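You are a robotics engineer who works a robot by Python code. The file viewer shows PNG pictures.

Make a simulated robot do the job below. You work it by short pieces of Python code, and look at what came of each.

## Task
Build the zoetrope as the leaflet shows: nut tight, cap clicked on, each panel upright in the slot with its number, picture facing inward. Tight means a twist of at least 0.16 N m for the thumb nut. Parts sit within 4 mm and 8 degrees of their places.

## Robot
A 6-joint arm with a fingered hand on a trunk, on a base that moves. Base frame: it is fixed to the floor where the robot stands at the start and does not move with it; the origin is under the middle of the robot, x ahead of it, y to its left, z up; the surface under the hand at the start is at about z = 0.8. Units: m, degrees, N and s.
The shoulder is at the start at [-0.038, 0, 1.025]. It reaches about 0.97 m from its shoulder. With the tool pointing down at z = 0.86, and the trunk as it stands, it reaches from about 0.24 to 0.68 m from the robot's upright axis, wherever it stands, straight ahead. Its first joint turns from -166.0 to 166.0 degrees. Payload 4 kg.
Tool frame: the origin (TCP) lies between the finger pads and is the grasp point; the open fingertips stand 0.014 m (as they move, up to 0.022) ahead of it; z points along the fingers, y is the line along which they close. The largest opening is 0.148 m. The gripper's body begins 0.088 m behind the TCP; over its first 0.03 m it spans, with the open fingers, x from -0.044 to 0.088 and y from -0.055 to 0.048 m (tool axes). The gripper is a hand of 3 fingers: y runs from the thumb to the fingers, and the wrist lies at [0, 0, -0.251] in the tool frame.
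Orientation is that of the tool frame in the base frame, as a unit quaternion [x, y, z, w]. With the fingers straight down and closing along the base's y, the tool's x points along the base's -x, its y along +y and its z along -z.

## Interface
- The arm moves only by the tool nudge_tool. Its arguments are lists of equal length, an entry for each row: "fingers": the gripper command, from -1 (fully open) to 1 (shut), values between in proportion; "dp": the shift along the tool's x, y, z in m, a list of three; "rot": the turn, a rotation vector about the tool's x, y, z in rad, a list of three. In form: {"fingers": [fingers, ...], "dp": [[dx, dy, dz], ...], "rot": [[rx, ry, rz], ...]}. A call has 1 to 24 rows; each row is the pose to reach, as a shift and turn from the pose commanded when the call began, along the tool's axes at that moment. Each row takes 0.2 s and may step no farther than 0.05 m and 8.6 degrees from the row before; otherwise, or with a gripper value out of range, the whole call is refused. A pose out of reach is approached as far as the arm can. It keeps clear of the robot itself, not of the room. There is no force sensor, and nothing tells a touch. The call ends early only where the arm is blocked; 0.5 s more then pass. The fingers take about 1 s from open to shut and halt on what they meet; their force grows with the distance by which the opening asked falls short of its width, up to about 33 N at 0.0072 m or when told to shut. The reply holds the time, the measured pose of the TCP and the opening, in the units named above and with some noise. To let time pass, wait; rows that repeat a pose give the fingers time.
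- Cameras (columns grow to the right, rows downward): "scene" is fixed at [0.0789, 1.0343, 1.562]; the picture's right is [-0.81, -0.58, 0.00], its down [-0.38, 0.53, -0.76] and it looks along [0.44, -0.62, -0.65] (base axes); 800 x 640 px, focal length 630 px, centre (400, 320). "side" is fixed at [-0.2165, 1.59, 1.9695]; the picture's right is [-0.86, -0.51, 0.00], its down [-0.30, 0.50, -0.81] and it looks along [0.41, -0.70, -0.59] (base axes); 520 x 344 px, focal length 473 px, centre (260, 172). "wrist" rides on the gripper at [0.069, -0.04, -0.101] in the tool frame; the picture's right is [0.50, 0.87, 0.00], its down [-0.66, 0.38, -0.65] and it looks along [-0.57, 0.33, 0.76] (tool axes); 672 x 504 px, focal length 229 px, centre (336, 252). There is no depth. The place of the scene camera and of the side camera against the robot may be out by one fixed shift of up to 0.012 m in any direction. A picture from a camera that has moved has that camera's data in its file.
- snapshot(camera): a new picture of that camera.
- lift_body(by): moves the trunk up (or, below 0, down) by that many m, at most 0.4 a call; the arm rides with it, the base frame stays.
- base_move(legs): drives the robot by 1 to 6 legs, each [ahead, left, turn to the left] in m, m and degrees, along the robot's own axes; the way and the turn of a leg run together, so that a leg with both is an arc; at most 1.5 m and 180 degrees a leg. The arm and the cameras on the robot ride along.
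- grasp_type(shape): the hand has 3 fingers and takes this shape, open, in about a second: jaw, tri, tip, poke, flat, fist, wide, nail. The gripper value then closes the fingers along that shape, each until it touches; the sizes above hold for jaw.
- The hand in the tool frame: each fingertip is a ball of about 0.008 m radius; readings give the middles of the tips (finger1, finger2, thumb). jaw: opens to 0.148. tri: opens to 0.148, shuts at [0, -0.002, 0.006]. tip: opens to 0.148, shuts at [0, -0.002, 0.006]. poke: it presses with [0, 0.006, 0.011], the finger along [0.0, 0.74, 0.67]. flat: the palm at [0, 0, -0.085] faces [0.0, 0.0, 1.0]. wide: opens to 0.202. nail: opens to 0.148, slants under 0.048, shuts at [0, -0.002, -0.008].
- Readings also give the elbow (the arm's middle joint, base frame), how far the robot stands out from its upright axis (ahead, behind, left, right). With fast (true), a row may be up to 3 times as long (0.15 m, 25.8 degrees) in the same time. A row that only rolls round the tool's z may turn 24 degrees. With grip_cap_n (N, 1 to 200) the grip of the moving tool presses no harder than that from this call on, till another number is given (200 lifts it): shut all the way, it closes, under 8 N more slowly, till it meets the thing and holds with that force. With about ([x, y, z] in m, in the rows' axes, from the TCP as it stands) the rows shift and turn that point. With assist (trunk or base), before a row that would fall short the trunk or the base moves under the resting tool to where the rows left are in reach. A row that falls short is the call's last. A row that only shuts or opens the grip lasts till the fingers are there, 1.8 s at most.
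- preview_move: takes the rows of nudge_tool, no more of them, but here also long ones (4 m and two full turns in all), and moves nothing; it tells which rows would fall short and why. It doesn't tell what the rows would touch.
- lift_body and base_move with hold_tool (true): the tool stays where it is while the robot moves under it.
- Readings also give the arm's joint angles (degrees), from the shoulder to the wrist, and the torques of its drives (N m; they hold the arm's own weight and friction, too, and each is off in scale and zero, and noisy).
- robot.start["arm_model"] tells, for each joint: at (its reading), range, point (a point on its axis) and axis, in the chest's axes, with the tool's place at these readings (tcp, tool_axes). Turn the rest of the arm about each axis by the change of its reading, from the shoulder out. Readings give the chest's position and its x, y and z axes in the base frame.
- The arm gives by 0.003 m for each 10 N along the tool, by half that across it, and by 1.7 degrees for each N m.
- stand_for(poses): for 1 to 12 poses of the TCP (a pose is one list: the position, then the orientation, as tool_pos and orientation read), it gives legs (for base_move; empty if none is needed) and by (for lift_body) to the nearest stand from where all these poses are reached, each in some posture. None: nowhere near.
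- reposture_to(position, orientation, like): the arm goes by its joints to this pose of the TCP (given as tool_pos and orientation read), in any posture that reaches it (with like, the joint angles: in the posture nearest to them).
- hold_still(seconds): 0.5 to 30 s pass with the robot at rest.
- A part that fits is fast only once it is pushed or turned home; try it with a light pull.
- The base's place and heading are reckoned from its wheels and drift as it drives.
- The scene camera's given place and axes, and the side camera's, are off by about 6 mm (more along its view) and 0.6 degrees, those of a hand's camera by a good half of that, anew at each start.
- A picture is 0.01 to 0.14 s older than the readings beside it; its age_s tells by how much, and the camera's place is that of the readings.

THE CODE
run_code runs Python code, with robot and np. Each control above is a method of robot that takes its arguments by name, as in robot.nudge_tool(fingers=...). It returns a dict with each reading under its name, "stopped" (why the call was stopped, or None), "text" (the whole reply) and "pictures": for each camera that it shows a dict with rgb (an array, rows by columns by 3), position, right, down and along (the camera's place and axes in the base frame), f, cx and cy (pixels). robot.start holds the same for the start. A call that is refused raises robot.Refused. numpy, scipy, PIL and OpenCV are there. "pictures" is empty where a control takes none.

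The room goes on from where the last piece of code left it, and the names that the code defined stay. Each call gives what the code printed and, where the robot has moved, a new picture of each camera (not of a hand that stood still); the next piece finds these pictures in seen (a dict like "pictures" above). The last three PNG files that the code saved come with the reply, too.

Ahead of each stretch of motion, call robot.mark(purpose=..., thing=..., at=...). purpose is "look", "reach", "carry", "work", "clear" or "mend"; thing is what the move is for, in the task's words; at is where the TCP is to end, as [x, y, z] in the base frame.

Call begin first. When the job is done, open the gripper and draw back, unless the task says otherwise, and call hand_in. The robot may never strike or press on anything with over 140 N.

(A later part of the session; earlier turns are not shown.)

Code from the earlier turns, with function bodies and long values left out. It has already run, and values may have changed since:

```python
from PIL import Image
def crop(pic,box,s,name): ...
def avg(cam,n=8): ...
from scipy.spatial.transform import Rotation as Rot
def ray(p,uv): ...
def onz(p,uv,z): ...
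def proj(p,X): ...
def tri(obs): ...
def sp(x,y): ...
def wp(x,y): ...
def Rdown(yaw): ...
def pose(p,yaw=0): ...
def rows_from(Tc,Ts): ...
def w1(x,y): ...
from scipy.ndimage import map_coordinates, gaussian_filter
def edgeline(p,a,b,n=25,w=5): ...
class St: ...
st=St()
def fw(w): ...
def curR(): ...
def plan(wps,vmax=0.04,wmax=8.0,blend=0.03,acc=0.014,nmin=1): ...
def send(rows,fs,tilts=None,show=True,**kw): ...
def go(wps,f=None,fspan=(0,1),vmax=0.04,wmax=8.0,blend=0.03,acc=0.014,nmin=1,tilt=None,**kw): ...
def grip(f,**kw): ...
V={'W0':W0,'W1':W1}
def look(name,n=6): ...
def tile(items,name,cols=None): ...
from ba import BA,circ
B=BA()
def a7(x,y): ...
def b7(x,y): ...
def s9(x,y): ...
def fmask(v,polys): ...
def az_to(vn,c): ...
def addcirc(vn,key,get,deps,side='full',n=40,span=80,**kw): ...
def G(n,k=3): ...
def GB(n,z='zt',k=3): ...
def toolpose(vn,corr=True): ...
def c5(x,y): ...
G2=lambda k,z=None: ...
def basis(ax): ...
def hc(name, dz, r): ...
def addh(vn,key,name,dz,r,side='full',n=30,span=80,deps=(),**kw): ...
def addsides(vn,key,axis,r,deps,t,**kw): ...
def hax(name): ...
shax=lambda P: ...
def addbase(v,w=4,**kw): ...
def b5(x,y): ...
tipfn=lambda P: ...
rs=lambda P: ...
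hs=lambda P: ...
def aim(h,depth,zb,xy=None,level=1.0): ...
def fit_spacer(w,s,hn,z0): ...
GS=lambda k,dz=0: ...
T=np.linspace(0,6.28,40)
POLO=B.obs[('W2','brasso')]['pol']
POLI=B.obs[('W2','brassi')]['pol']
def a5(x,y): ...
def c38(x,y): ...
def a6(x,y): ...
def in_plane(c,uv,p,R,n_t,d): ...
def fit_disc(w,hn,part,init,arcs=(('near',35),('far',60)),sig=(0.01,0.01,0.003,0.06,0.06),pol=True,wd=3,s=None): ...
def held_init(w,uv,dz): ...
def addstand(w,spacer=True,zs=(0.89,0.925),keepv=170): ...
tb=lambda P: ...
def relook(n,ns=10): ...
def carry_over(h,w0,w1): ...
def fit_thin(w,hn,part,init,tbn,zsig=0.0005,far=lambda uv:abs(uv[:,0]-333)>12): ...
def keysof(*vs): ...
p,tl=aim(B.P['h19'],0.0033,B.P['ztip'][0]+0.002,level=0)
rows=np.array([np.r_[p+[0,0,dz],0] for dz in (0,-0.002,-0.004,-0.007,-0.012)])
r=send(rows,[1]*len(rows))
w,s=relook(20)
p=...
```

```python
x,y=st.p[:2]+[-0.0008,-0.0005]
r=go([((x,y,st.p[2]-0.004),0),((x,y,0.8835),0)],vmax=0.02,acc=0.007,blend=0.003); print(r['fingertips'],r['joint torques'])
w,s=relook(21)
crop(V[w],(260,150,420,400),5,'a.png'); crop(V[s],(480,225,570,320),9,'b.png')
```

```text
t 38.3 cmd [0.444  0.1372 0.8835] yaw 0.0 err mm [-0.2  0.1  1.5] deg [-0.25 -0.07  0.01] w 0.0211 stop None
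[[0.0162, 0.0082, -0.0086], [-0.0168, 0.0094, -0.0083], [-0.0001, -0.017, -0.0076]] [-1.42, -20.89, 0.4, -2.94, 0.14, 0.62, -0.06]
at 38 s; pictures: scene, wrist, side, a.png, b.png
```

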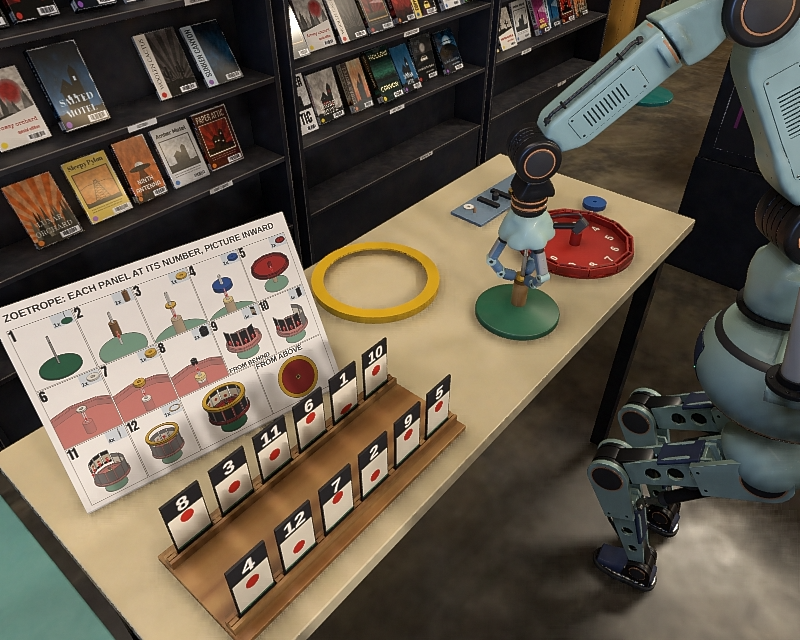

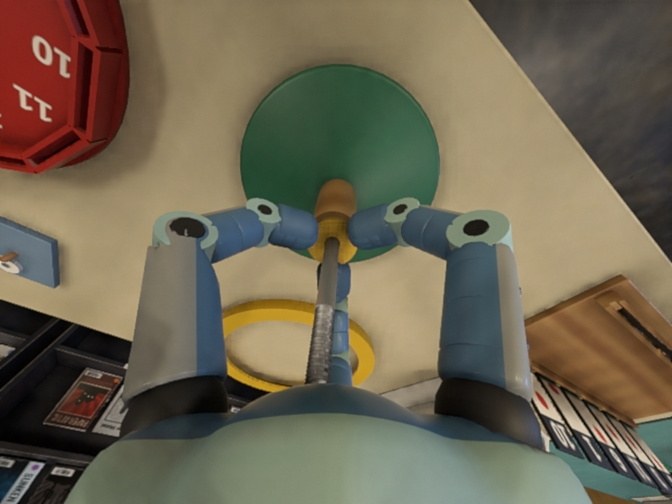

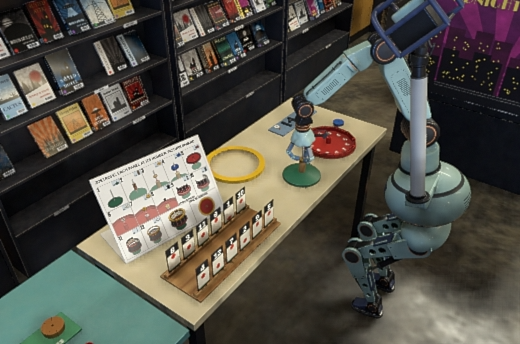

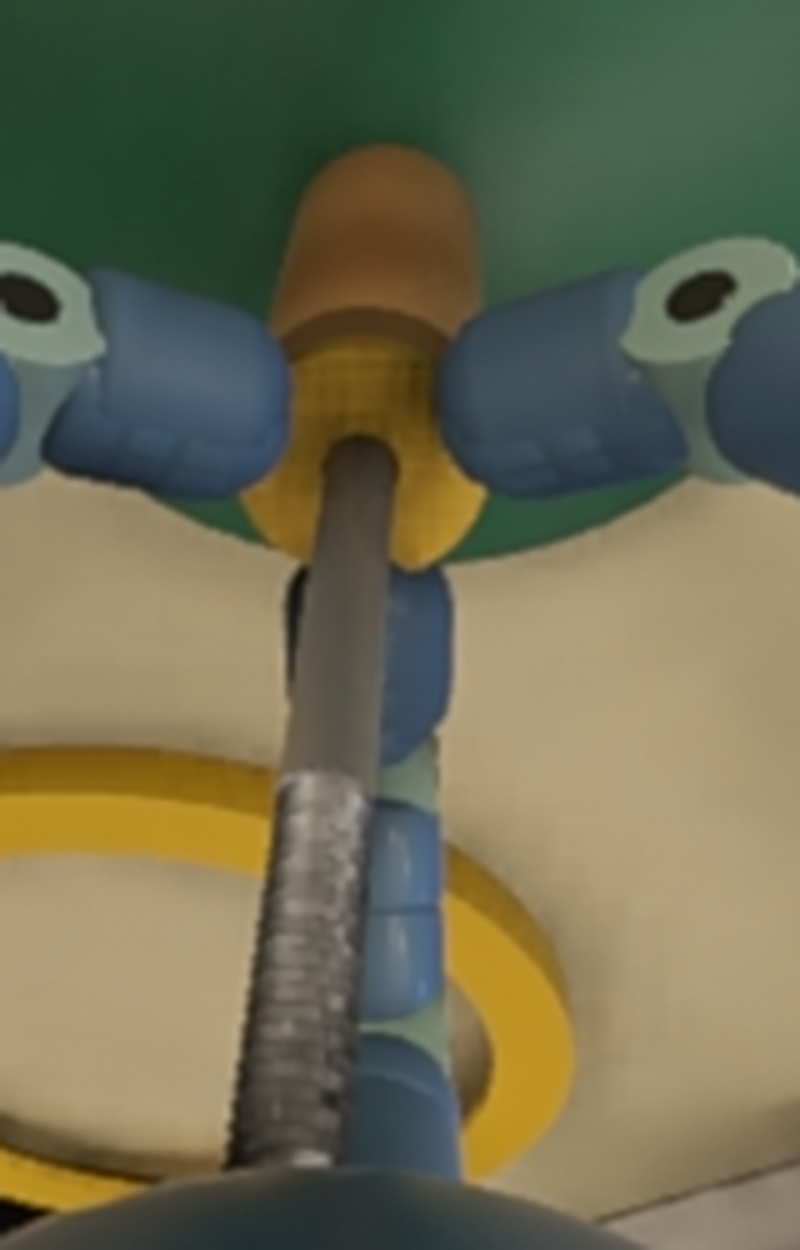

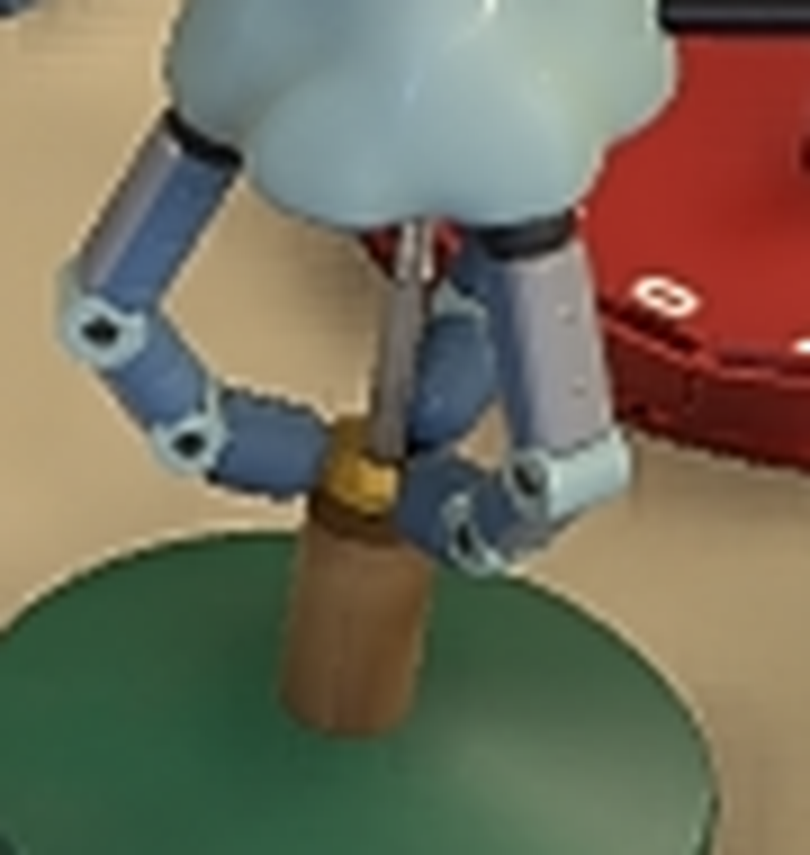

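```python
robot.mark(purpose='clear',thing='brass washer',at=[float(st.p[0]),float(st.p[1]),1.0])
r=robot.grasp_type(shape='jaw'); st.f=-1; st.last=r; print(r['fingertips'],r['joint torques'])
w,s=relook(22)
crop(V[w],(260,150,420,330),6,'a.png'); crop(V[s],(480,225,570,320),9,'b.png')
```

```text
[[0.07, 0.0402, 0.0057], [-0.069, 0.0398, 0.0063], [-0.0004, -0.0798, 0.0066]] [-1.46, -23.52, 0.43, -5.8, -0.01, 0.14, -0.07]
at 39 s; pictures: scene, wrist, side, a.png, b.png
```

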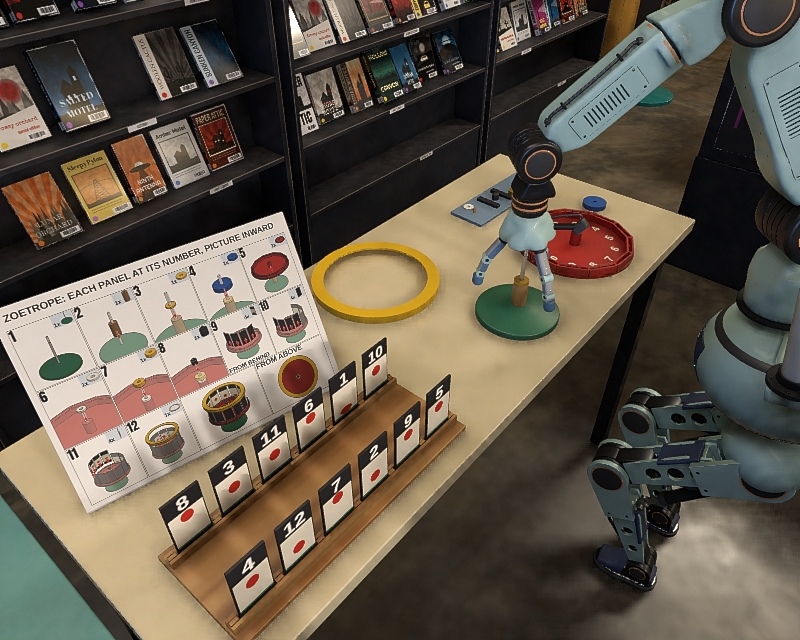

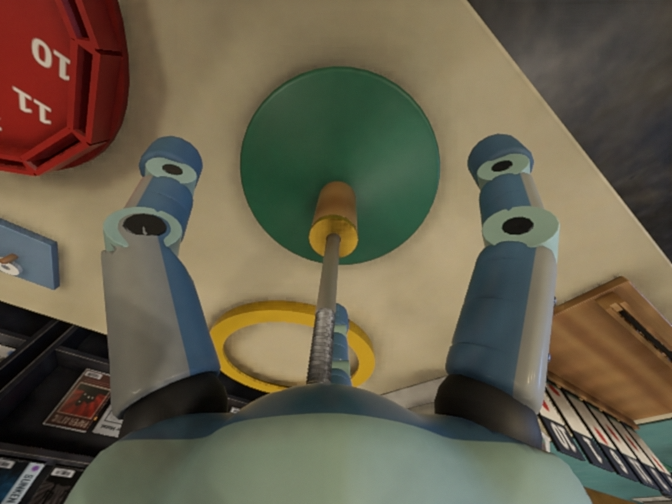

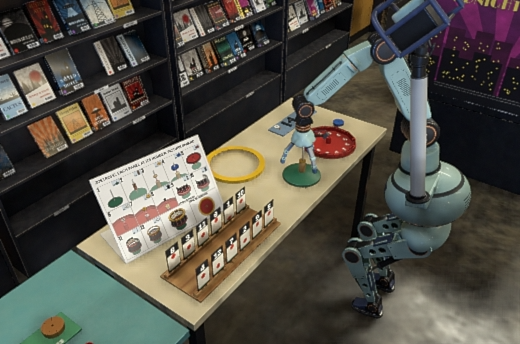

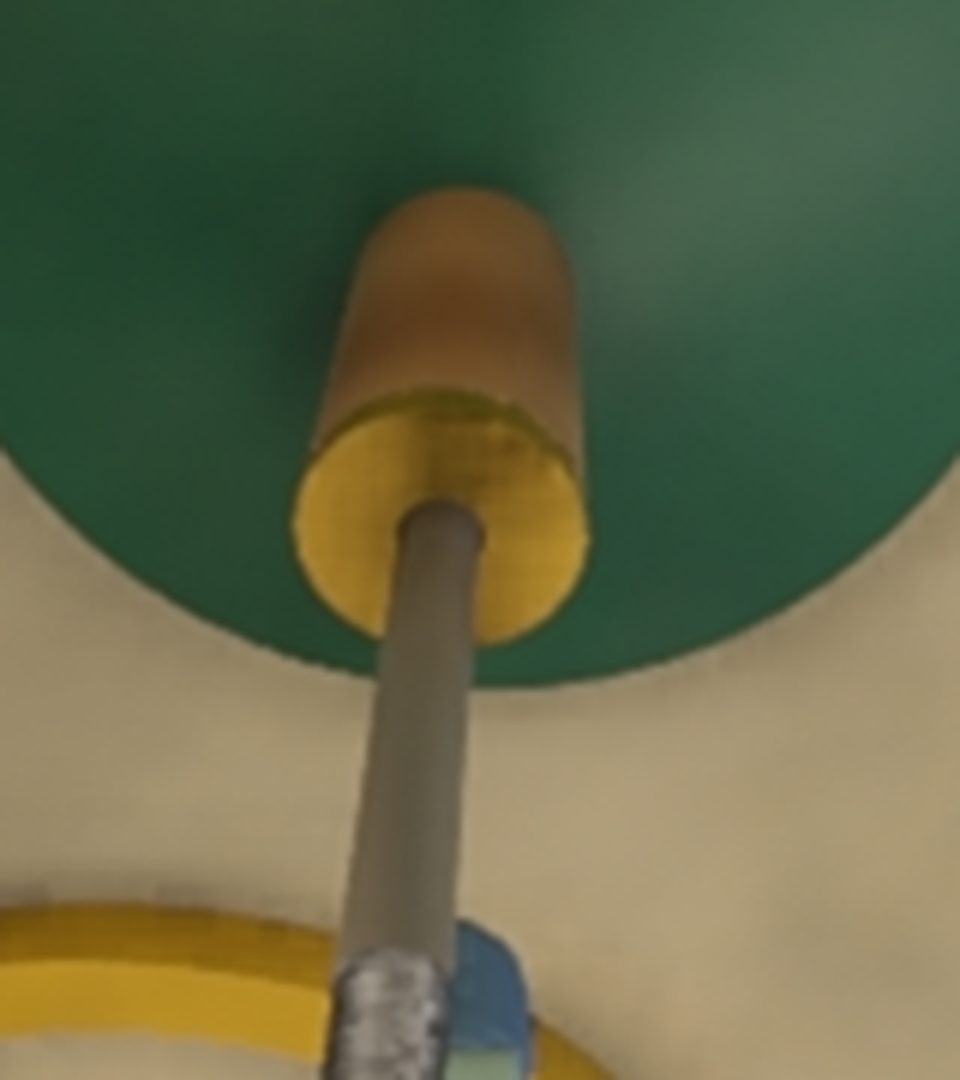

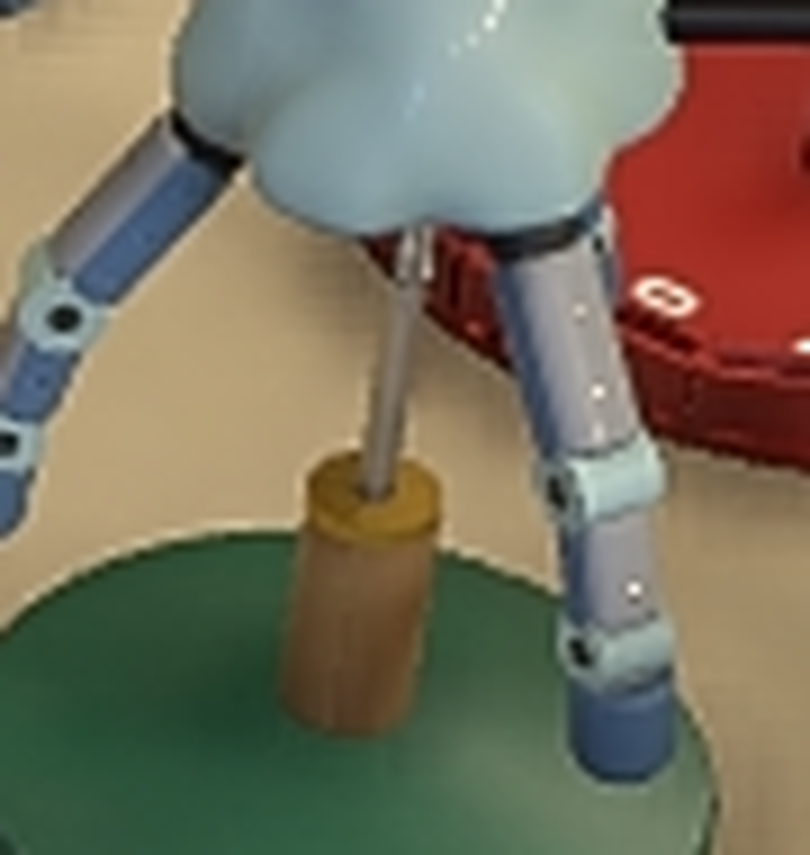

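```python
b=B.P['blue']; print(b)
robot.mark(purpose='reach',thing='blue disc',at=[float(b[0]),float(b[1]),0.865])
r=go([((st.p[0],st.p[1],1.01),0),((b[0]-0.005,b[1]+0.07,0.94),7),((b[0],b[1],0.865),9)],f=fw(0.078),fspan=(0.3,0.75),tilt=Rot.identity(),blend=[0.03,0.06])
print(r['fingertips'])
w,s=relook(23)
Image.fromarray(B.draw(w,(200,60,672,330),3.4,[circ(*G('blue')(B.P),T)])).save('a.png')
```

```text
[ 0.4844 -0.3409  0.8125  0.0272]
t 43.4 cmd [ 0.4844 -0.3409  0.865 ] yaw 9.0 err mm [-1.8 -0.1 -0.3] deg [-0.    0.   -0.05] w 0.078 stop None
[[0.0398, 0.0229, 0.0056], [-0.0414, 0.0236, 0.006], [0.0003, -0.0465, 0.0059]]
at 43 s; pictures: scene, wrist, side, a.png
```

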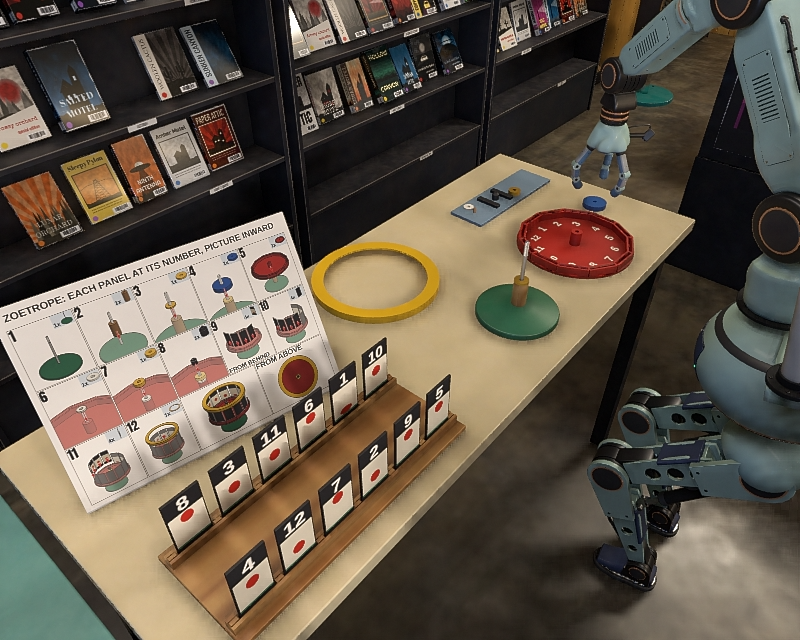

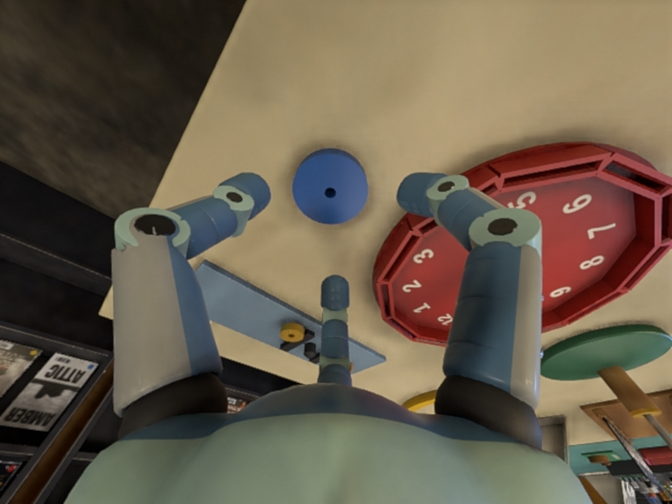

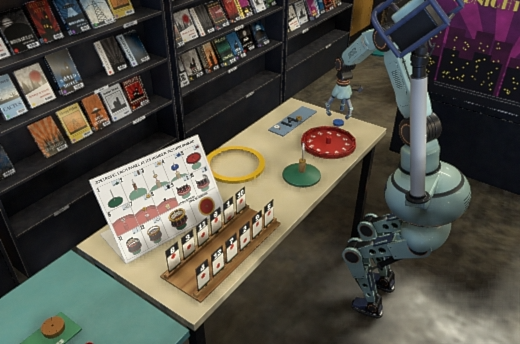

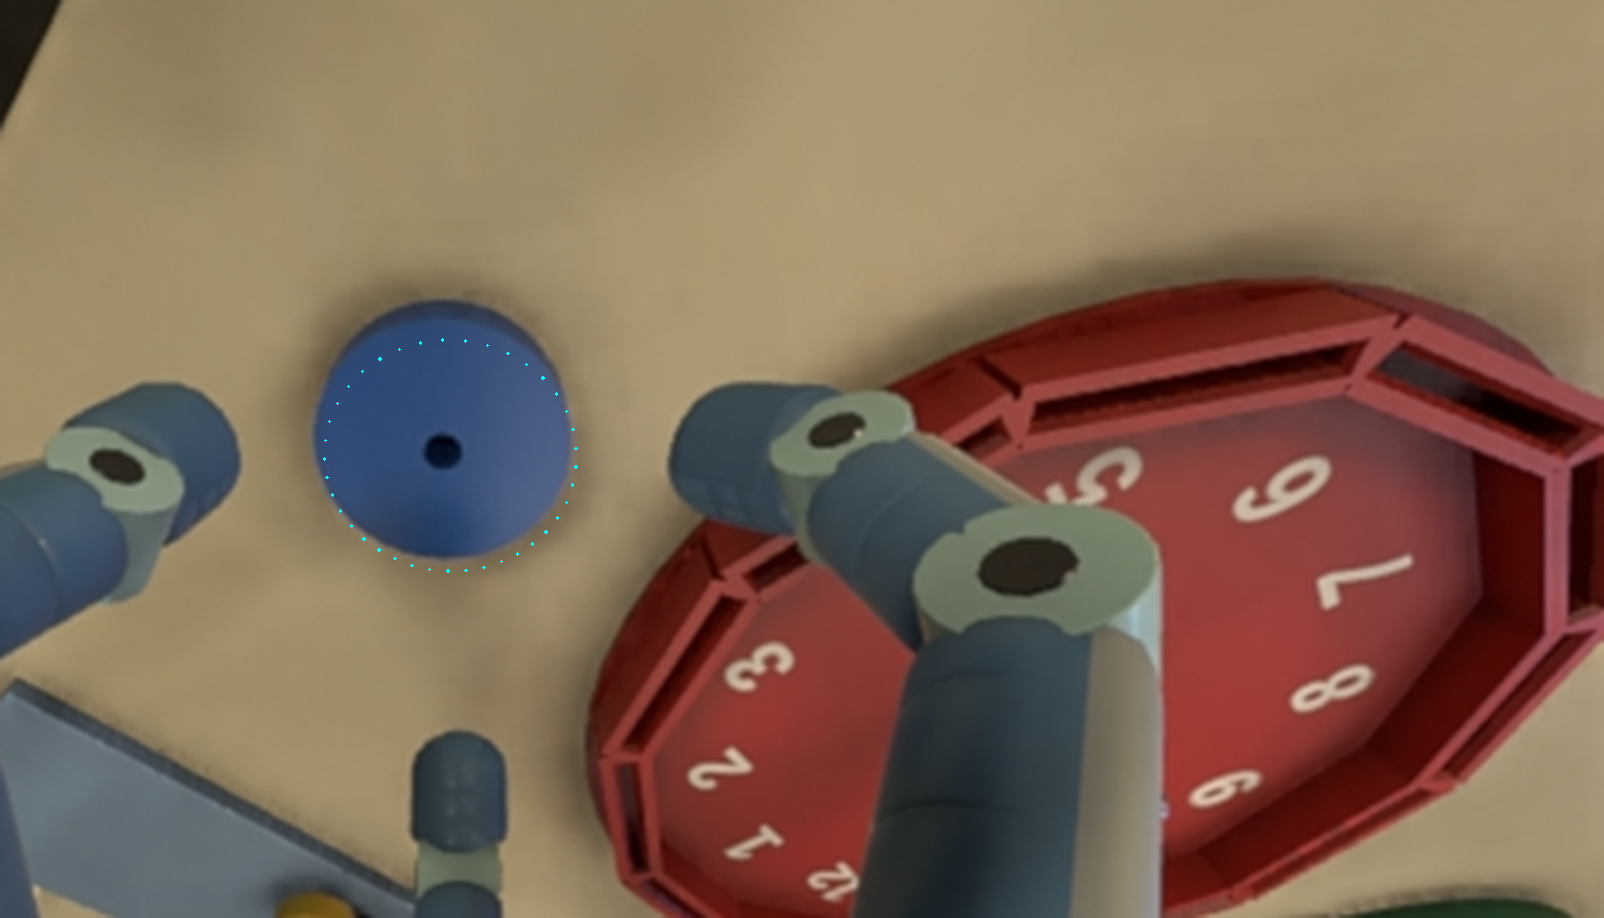

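```python
def a34(x,y): return (200+x/3.4,60+y/3.4)
B.add('blue',np.r_[onz(B.cam(w),a34(442,452),0.812),0.027,0.004])
addcirc(w,'blo',G('blue'),['blue'],'far',w=3); addcirc(w,'bli',G('blue',4),['blue'],'full',n=16,w=2); addcirc(w,'blb',GB('blue'),['blue','zt'],'near',w=3,span=60)
addcirc(w,'blt',G('blue'),['blue'],'near',w=2,span=40,n=16,pol=POLO)
addcirc(w,'base_f',G('base'),['base'],'far',w=3,keep=lambda uv:(uv[:,0]>548)&(abs(uv[:,0]-612)>14)); addcirc(w,'base_n',GB('base'),['base','zt'],'near',w=3,span=60,keep=lambda uv:uv[:,0]>548)
addcirc(w,'nuto',G('nut'),['nut'],'far',n=16,w=2)
B.point(w,'tc3',a34(15,688),0.7,fn=lambda P:np.array([[P['tc3'][0],P['tc3'][1],P['ztray'][0]]]),deps=['tc3','ztray'])
for k in keysof('W12','W13','W19','W20'): del B.obs[k]
B.run(ws=(None,2,1.5),it=3); B.report(['mw','n_'+w,'zt','ztray','base','ztip','blue','hubp'],keysof(w)+[('S','blue_f'),('S','blue_n')])
e=toolpose(w)[0]-st.p; print(e)
tgt=np.r_[B.P['blue'][:2],B.P['zt'][0]+0.0145]
robot.mark(purpose='reach',thing='blue disc',at=list(map(float,tgt)))
c=tgt-e*0.7
r=go([(c+[0,0,0.025],9),(c,9)],acc=0.01,blend=0.01); print(r['fingertips'],r['joint torques'],st.log[-2][5])
w,s=relook(24,4)
Image.fromarray(B.draw(w,(200,140,480,330),5,[circ(*G('blue')(B.P),T)])).save('a.png')
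```

```text
mw [ 1.69  0.45  0.25 -0.79 -4.04 -0.08] +- [0.41 0.99 1.12 0.93 0.83 0.88]
n_W23 [ 0.46 -0.09  0.25 -2.83 -2.27  0.21] +- [0.35 0.34 0.31 0.91 1.14 1.01]
zt [799.82] +- [1.43]
ztray [806.25] +- [1.47]
base [444.04 135.96 811.29  79.37] +- [0.5  0.45 1.44 0.11]
ztip [963.39] +- [1.55]
blue [ 484.   -344.72  810.94   27.8     3.99] +- [0.45 0.43 1.47 0.11 0.11]
hubp [ 453.67 -153.42  834.25] +- [1.04 2.04 3.04]
W23/blo:40|0.06  W23/bli:16|0.20  W23/blb:40|0.06  W23/blt:16|0.11  W23/base_f:27|0.11  W23/base_n:30|0.08  W23/nuto:16|0.10  W23/tc3:2|1.68  S/blue_f:16|0.07  S/blue_n:16|0.17
[-0.0006  0.0002  0.0001]
t 44.6 cmd [ 0.4844 -0.3449  0.8143] yaw 9.0 err mm [-0.1 -0.8 -0.6] deg [-0.    0.   -0.05] w 0.078 stop None
[[0.0398, 0.0229, 0.0056], [-0.0414, 0.0236, 0.006], [0.0003, -0.0465, 0.0059]] [1.25, -23.88, 0.11, -4.9, 0.02, -0.01, -0.01] [2.36, -24.61, 0.28, -6.36, 0.02, 0.07, -0.07]
at 45 s; pictures: scene, wrist, side, a.png
```

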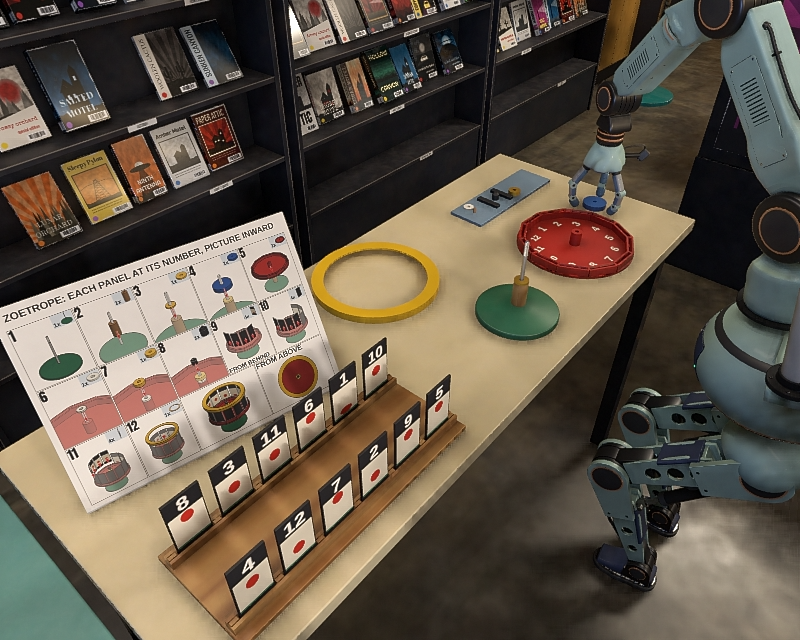

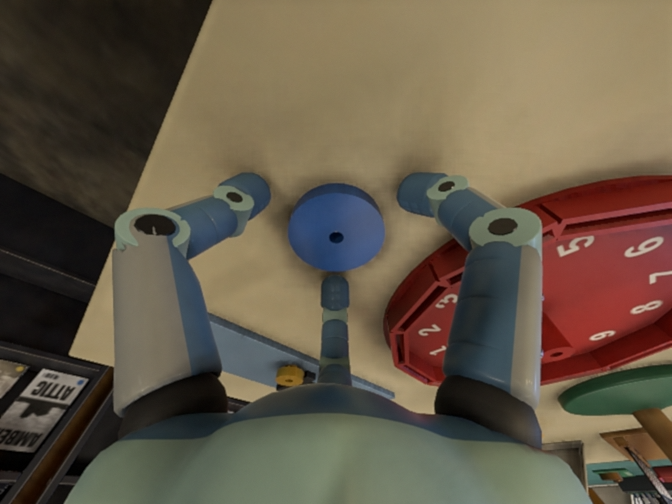

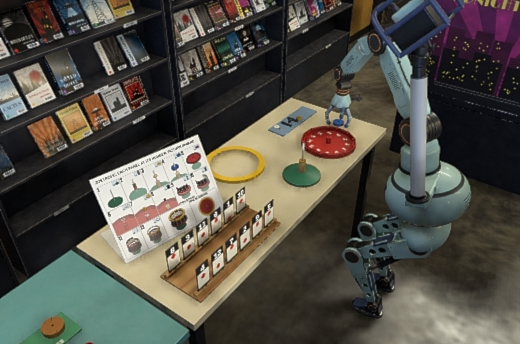

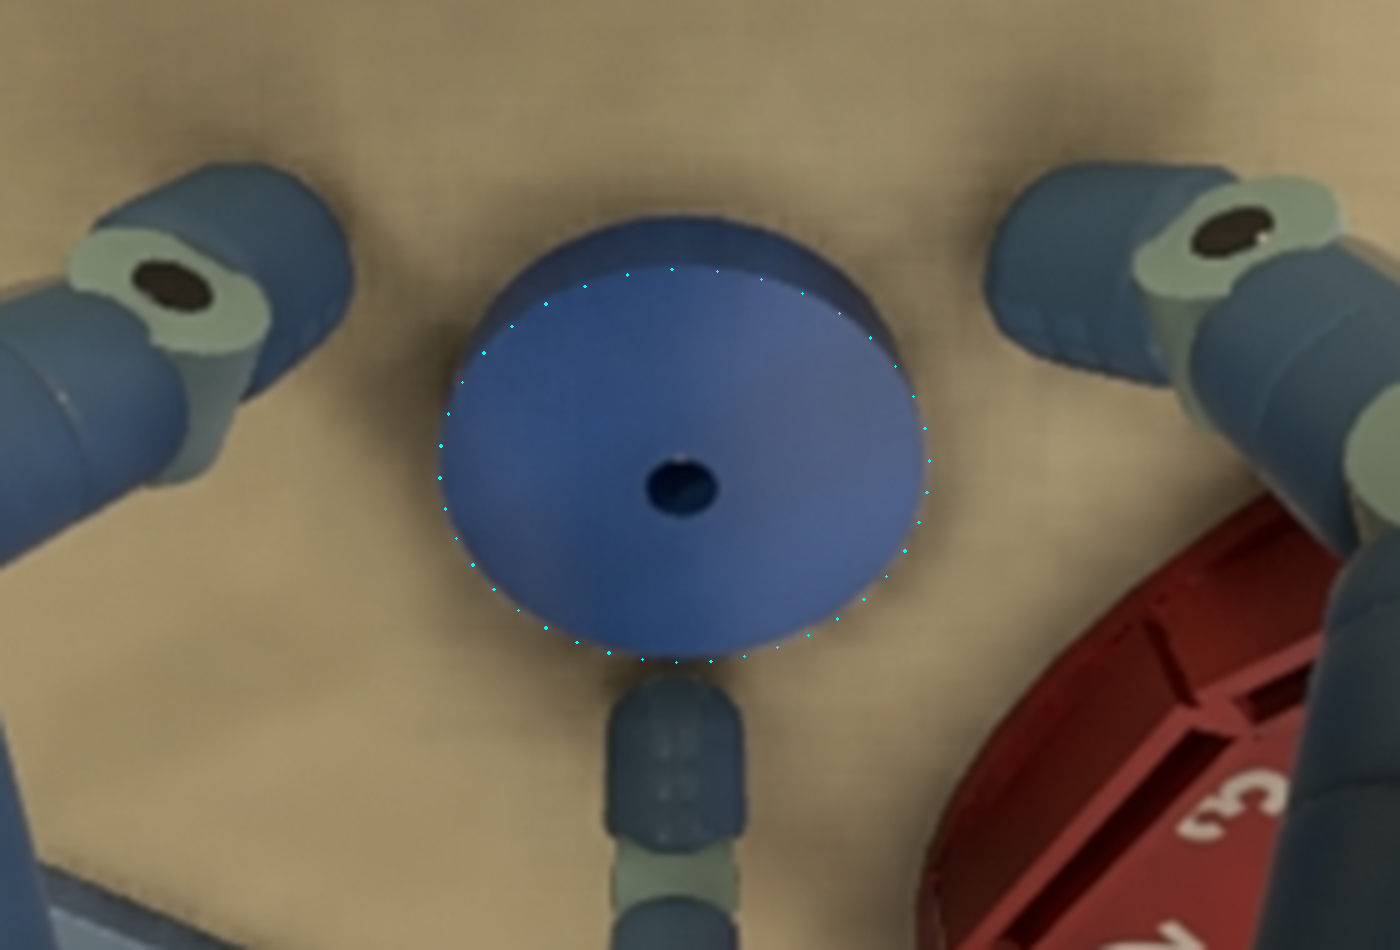

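```python
addcirc(w,'blo',G('blue'),['blue'],'far',w=3); addcirc(w,'bli',G('blue',4),['blue'],'full',n=16,w=2); addcirc(w,'blb',GB('blue'),['blue','zt'],'near',w=3,span=60); addcirc(w,'blt',G('blue'),['blue'],'near',w=2,span=40,n=16,pol=POLO)
B.run(['blue','n_W24','n_W23'],ws=(None,1.5),keys=[k for k in B.obs if 'blue' in B.obs[k]['deps']]+keysof('W23')); B.report(['blue'],keysof(w))
hb0=np.r_[B.P['blue'][:3],0,0]
r=grip(1.0,grip_cap_n=10); print(r['fingertips'])
if 0.045<r['width']<0.06:
    bx,by=B.P['base'][:2]; zh=B.P['ztip'][0]+0.007+0.0145
    robot.mark(purpose='carry',thing='blue disc',at=[float(bx),float(by),0.90])
    r=go([(st.p+[0,0,0.09],9),((bx+0.01,by-0.09,zh+0.03),2),((bx+0.001,by,zh+0.02),0),((bx+0.001,by,zh),0)],blend=[0.05,0.05,0.015],acc=0.012); print(r['fingertips'])
    w,s=relook(25)
    crop(V[w],(240,110,430,310),6,'a.png'); crop(V[s],(485,195,575,320),8,'b.png')
```

```text
blue [ 483.94 -344.84  811.14   27.69    4.02] +- [0.22 0.2  0.16 0.06 0.06]
W24/blo:40|0.15  W24/bli:16|0.09  W24/blb:40|0.11  W24/blt:16|0.08
t 46.1 cmd [ 0.4844 -0.3449  0.8143] yaw 9.0 err mm [-0.2 -0.9 -0.5] deg [-0.11 -0.01 -0.05] w 0.0501 stop None
[[0.0306, 0.0184, 0.0054], [-0.0313, 0.0177, 0.0059], [0.0008, -0.0294, 0.0055]]
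t 50.2 cmd [0.445  0.136  0.9849] yaw 0.0 err mm [-1.6 -2.9  1. ] deg [-0.  0.  0.] w 0.0498 stop None
[[0.0293, 0.018, 0.0046], [-0.0295, 0.0182, 0.0057], [-0.0004, -0.0295, 0.0048]]
at 50 s; pictures: scene, wrist, side, a.png, b.png
```

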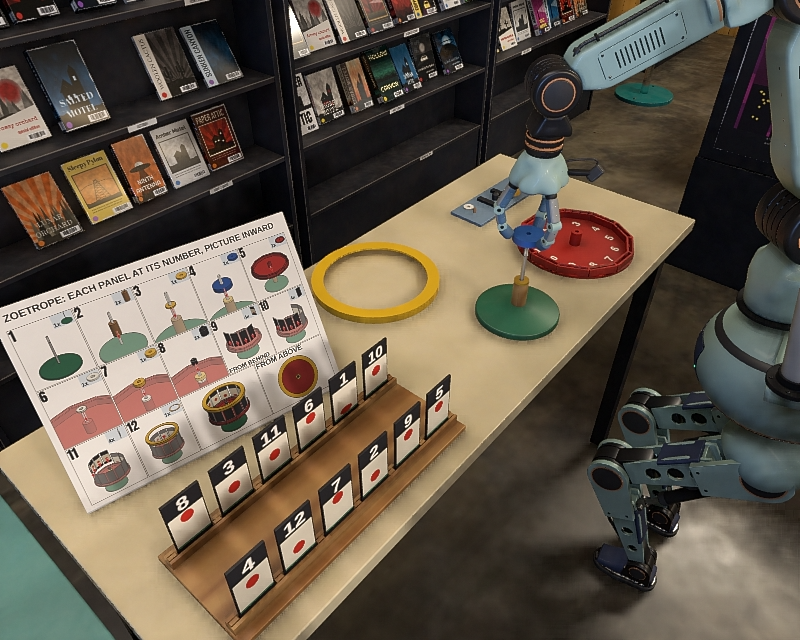

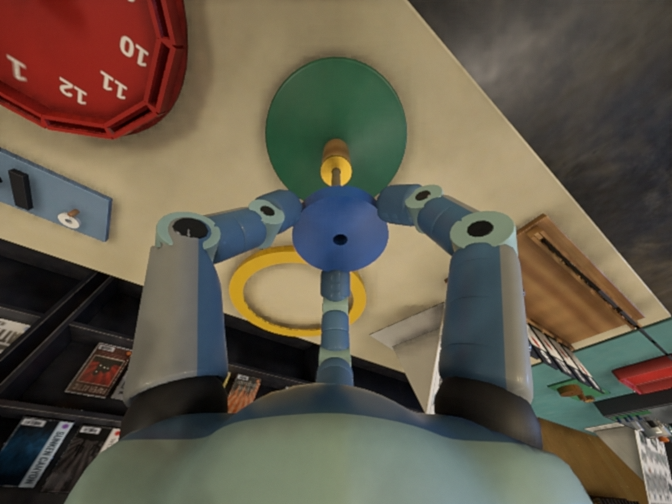

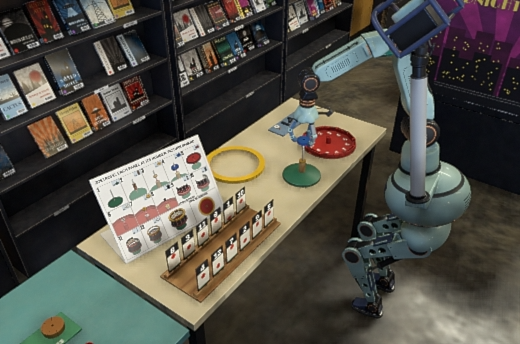

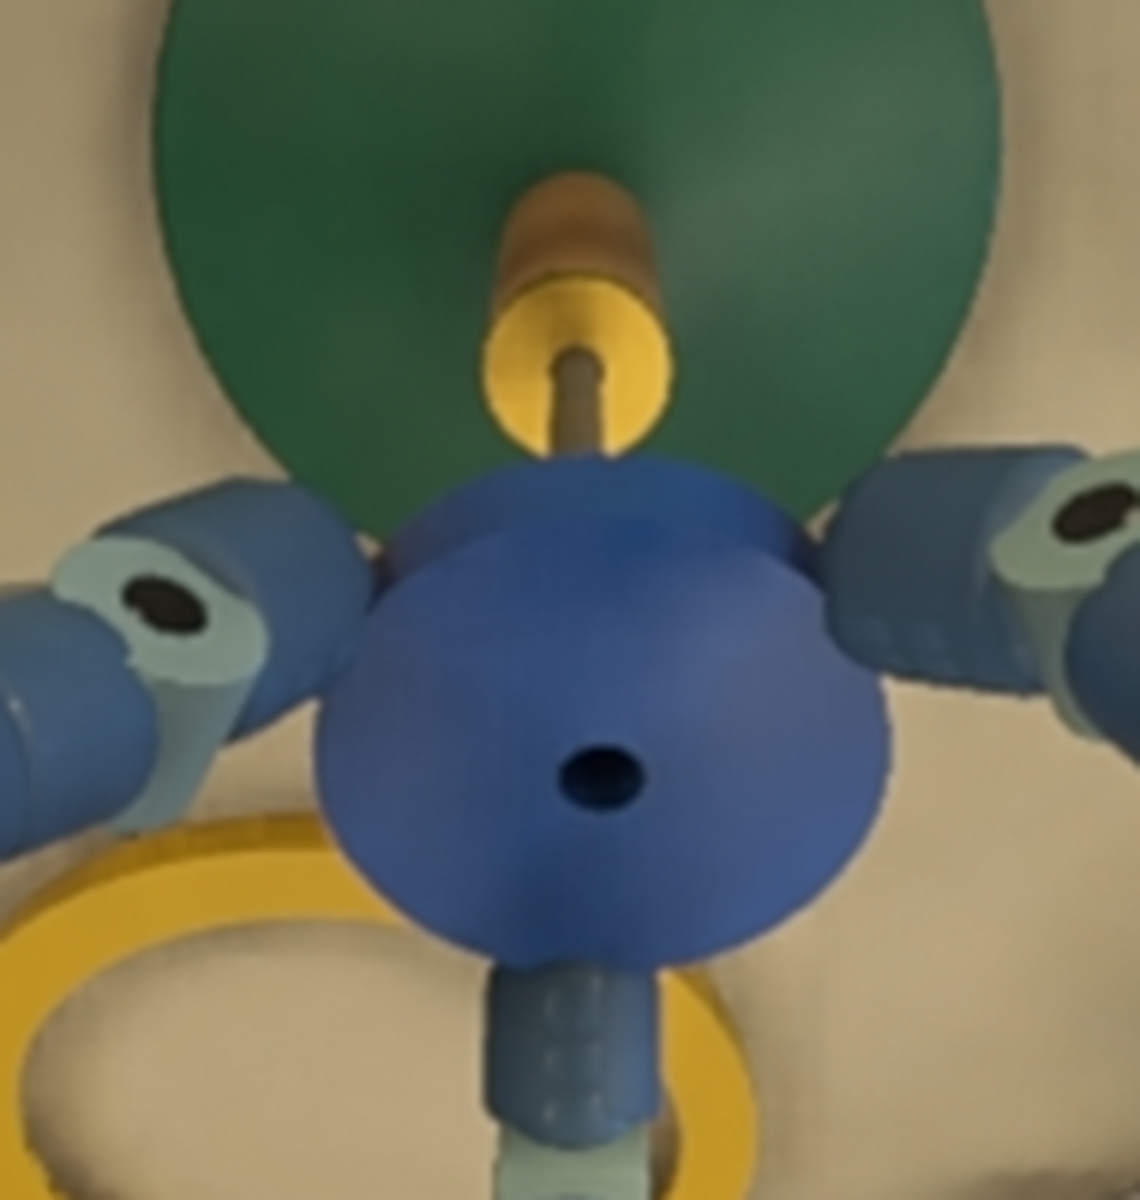

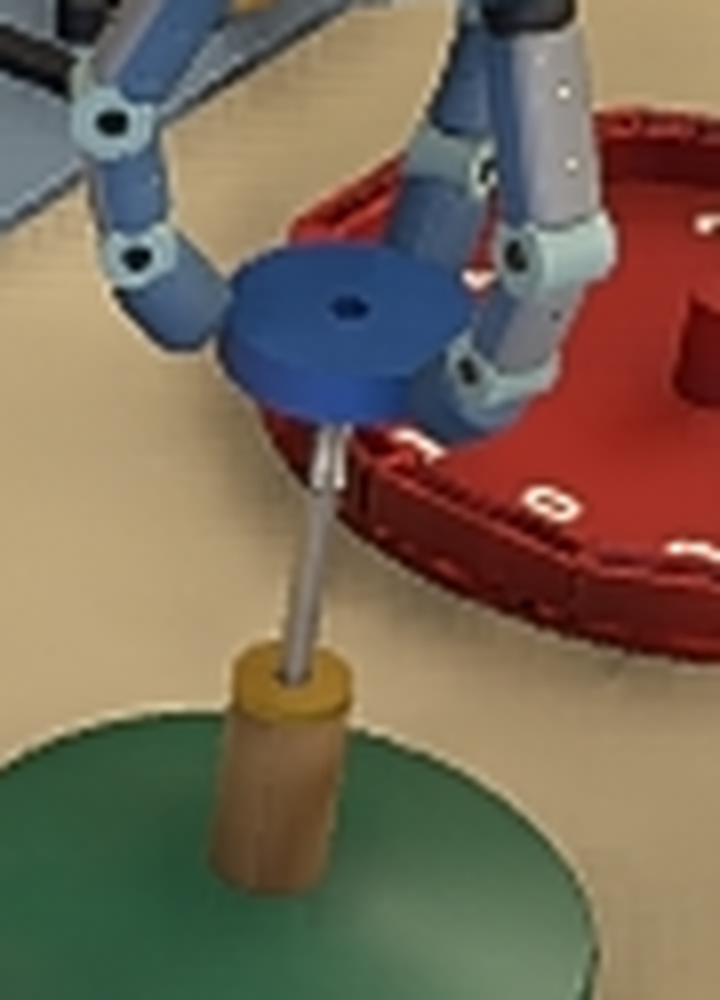

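```python
B.add('bro',[0,0,0.881],[0.0005,0.0005,0.002])
GBr=lambda P:(P['base'][0]+P['bro'][0],P['base'][1]+P['bro'][1],P['bro'][2],P['brass'][3])
addstand(w,spacer=False,zs=(0.893,0.900),keepv=150)
B.obs[(w,'base_f')]['keep']=lambda uv:(uv[:,1]<183)
addcirc(w,'spb',GS(3,0.05),['base','zsp','spacer','spo'],'near',w=3,span=70,n=20)
addcirc(w,'brt',GBr,['base','bro','brass'],'full',w=2,pol=POLO,keep=lambda uv:uv[:,1]<182)
addcirc(w,'whiteo',G('white'),['white'],'full',n=20,w=3,pol=POLO)
addcirc(w,'ring_in',G('ring',4),['ring'],'near',w=3,keep=lambda uv:(uv[:,0]<300))
addcirc(s,'brt',GBr,['base','bro','brass'],'far',w=1.5,n=10)
hn='h25'; B.add(hn,held_init(w,(240+602/6,110+778/6),-0.003),[0.005,0.005,0.001,0.05,0.05])
rb=lambda P:P['blue'][3]; tbl=lambda P:P['blue'][2]-P['zt'][0]
def fit_blue(w,s,hn):
    addh(w,'hi',hn,0,lambda P:P['blue'][4],n=20,deps=['blue'],w=2)
    addh(w,'hf',hn,0,rb,'far',span=85,n=50,deps=['blue'],w=3,keep=lambda uv:abs(uv[:,0]-336)>17)
    addh(w,'hb',hn,tbl,rb,'near',span=42,n=24,deps=['blue','zt'],w=3)
    addh(s,'hb',hn,tbl,rb,'near',span=80,n=24,deps=['blue','zt'],w=2,keep=lambda uv:uv[:,0]<533)
    addh(s,'hf',hn,0,rb,'far',span=70,n=24,deps=['blue'],w=2,keep=lambda uv:(uv[:,0]<532)&(uv[:,0]>515))
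fit_blue(w,s,hn)
B.run(['n_'+w,hn,'bro'],keysof(w,s)); B.report(['n_'+w,hn,'bro'],keysof(w,s)); p,R=toolpose(w); print(p-st.p,'in tool',R.inv().apply(B.P[hn][:3]-p))
aim(B.P[hn],tbl(B.P),B.P['ztip'][0])
Image.fromarray(B.draw(w,(270,130,410,290),8)).save('a.png'); Image.fromarray(B.draw(s,(505,215,555,310),12,[B.P[hn][:3]])).save('b.png')
```

```text
n_W25 [-0.38  0.27 -0.08 -1.87 -1.13 -0.17] +- [0.16 0.15 0.21 0.87 0.92 0.58]
h25 [442.63 138.16 981.47   7.51   8.14] +- [0.21 0.18 0.28 9.03 7.29]
bro [  0.34   0.4  880.6 ] +- [0.19 0.15 0.45]
W25/base_f:12|0.17  W25/base_t:37|0.06  W25/sh1:10|0.31  W25/sh-1:10|0.25  W25/spb:20|0.05  W25/brt:29|0.10  W25/whiteo:20|0.13  W25/ring_in:19|0.11  S25/brt:9|0.12  W25/hi:20|0.40  W25/hf:36|0.05  W25/hb:22|0.27  S25/hb:15|0.74  S25/hf:11|0.18
[-0.0018 -0.0016 -0.0004] in tool [0.0006 0.0038 0.003 ]
mouth off mm [-1.49  2.11  6.76] lean deg [0.43 0.47]
at 50 s; pictures: a.png, b.png
```

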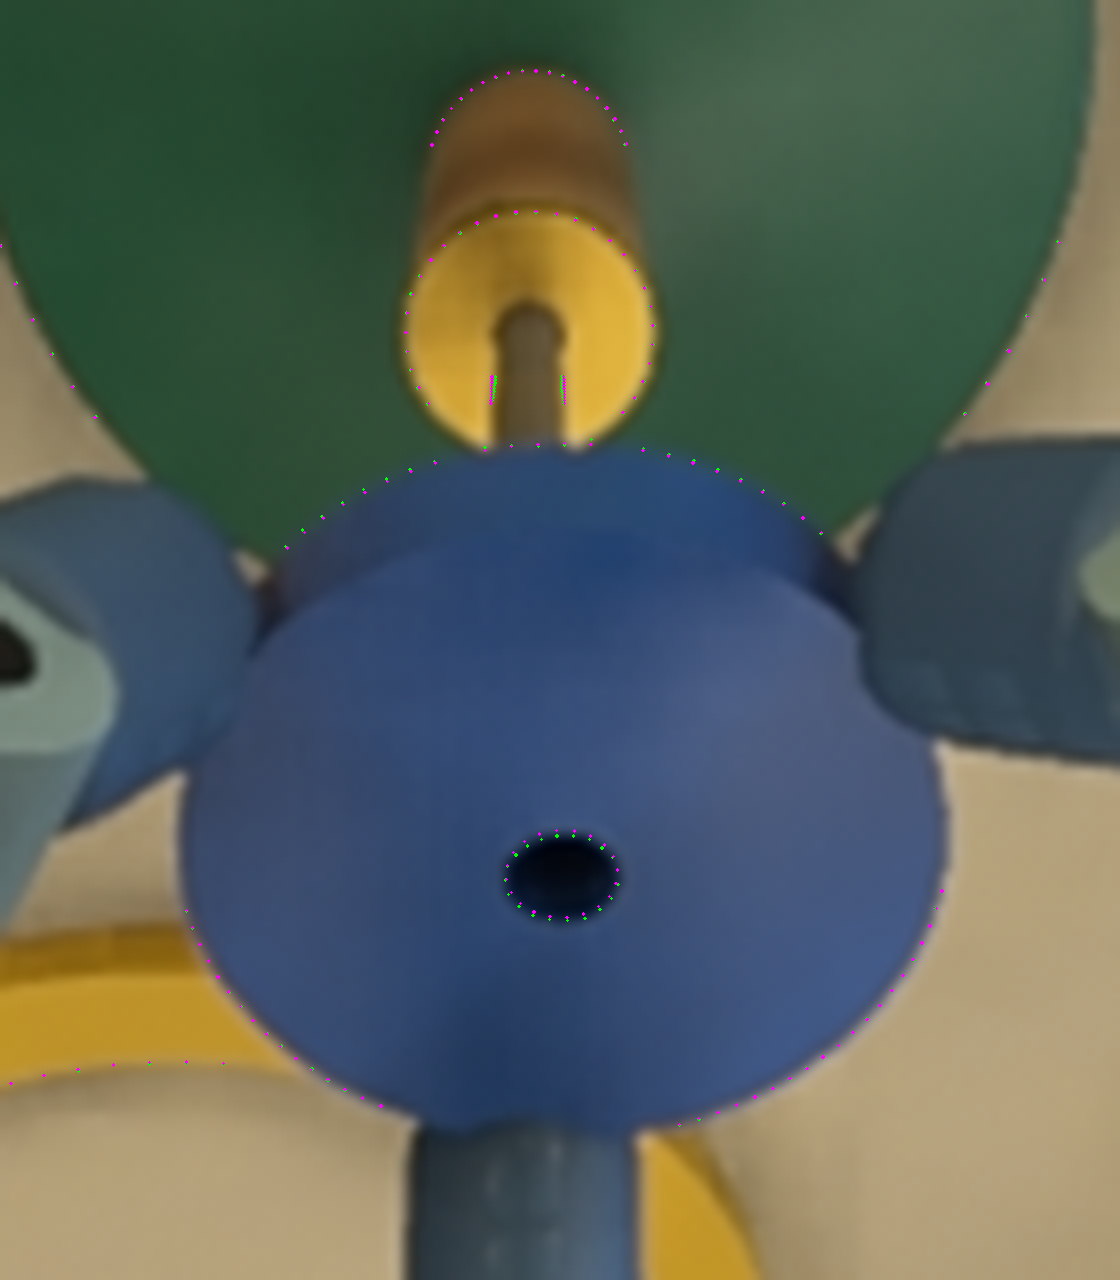

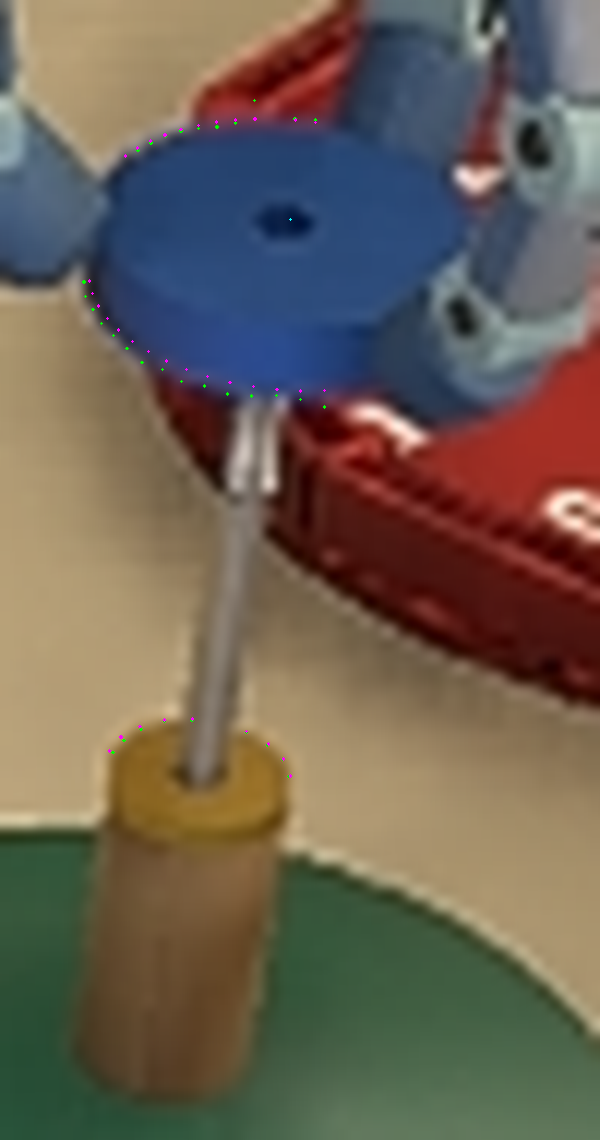

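```python
from ba import spl
def shaft_line(s,zs):
    c=B.cam(s); out=[]
    for z in zs:
        u=proj(c,np.r_[B.P['base'][:2],z]); ss=np.arange(-5,5.01,0.125)
        pr=np.stack([map_coordinates(spl(V[s])[...,k],[np.full_like(ss,u[1]-.5),u[0]+ss-.5],order=3,prefilter=False) for k in range(3)],-1)
        sat=(pr[:,0]-pr[:,2])/pr.sum(1)   # table is yellowish, shaft grey
        bg=np.r_[sat[:8],sat[-8:]].mean(); wt=np.clip(bg-sat-0.02,0,None); out.append((wt*ss).sum()/wt.sum())
    return np.round(out,2)
print(shaft_line(s,np.arange(0.895,0.928,0.003)))
B.add('tbl',[0.011],0.002); tbl=lambda P:P['tbl'][0]
fit_blue(w,s,hn); B.pri[hn]=(B.P[hn]*[1,1,1,0,0],np.array([0.005,0.005,0.003,0.05,0.05]))
g=V[s]['f32'].sum(2); 
def dark(g,u,rx=3.5,ry=2.5):
    for _ in range(3):
        yy,xx=np.mgrid[int(u[1])-5:int(u[1])+6,int(u[0])-6:int(u[0])+7]; sub=g[yy,xx]; m=((xx+.5-u[0])/rx)**2+((yy+.5-u[1])/ry)**2<1
        wt=np.clip(np.median(sub[~m])*0.92-sub,0,None)*m; u=np.array([(wt*(xx+.5)).sum(),(wt*(yy+.5)).sum()])/wt.sum()
    return u
u=dark(g,proj(B.cam(s),B.P[hn][:3])); print(u,proj(B.cam(s),B.P[hn][:3]))
B.point(s,hn,u,0.2)
B.run(['n_'+w,hn,'bro','tbl'],keysof(w,s)); B.report(['n_'+w,hn,'tbl'],keysof(w,s)); p,R=toolpose(w); print(p-st.p,'in tool',R.inv().apply(B.P[hn][:3]-p))
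aim(B.P[hn],tbl(B.P),B.P['ztip'][0])
print(u,proj(B.cam(s),B.P[hn][:3]))
```

```text
[ 0.27  0.12  0.32  0.26  0.22  0.31  0.34  0.36  0.39 -0.55 -1.07 -1.  ]
[528.7725 233.537 ] [529.1933 233.287 ]
n_W25 [-0.3   0.35 -0.13 -2.3  -0.81 -0.19] +- [0.15 0.15 0.2  0.84 0.85 0.58]
h25 [442.78 138.36 981.1   -3.34   6.45] +- [0.19 0.17 0.24 9.06 7.7 ]
tbl [11.] +- 
W25/base_f:12|0.18  W25/base_t:37|0.08  W25/sh1:10|0.33  W25/sh-1:10|0.24  W25/spb:20|0.06  W25/brt:29|0.09  W25/whiteo:20|0.14  W25/ring_in:19|0.11  S25/brt:9|0.14  W25/hi:20|0.55  W25/hf:36|0.06  W25/hb:23|0.43  S25/hb:14|0.62  S25/hf:10|0.17  S25/h25:2|0.15
[-0.0017 -0.0015 -0.0005] in tool [0.0005 0.004  0.0033]
mouth off mm [-1.22  2.33  6.71] lean deg [-0.19  0.37]
[528.7725 233.537 ] [529.0331 233.4923]
at 50 s; pictures: none, as the robot has not moved
```

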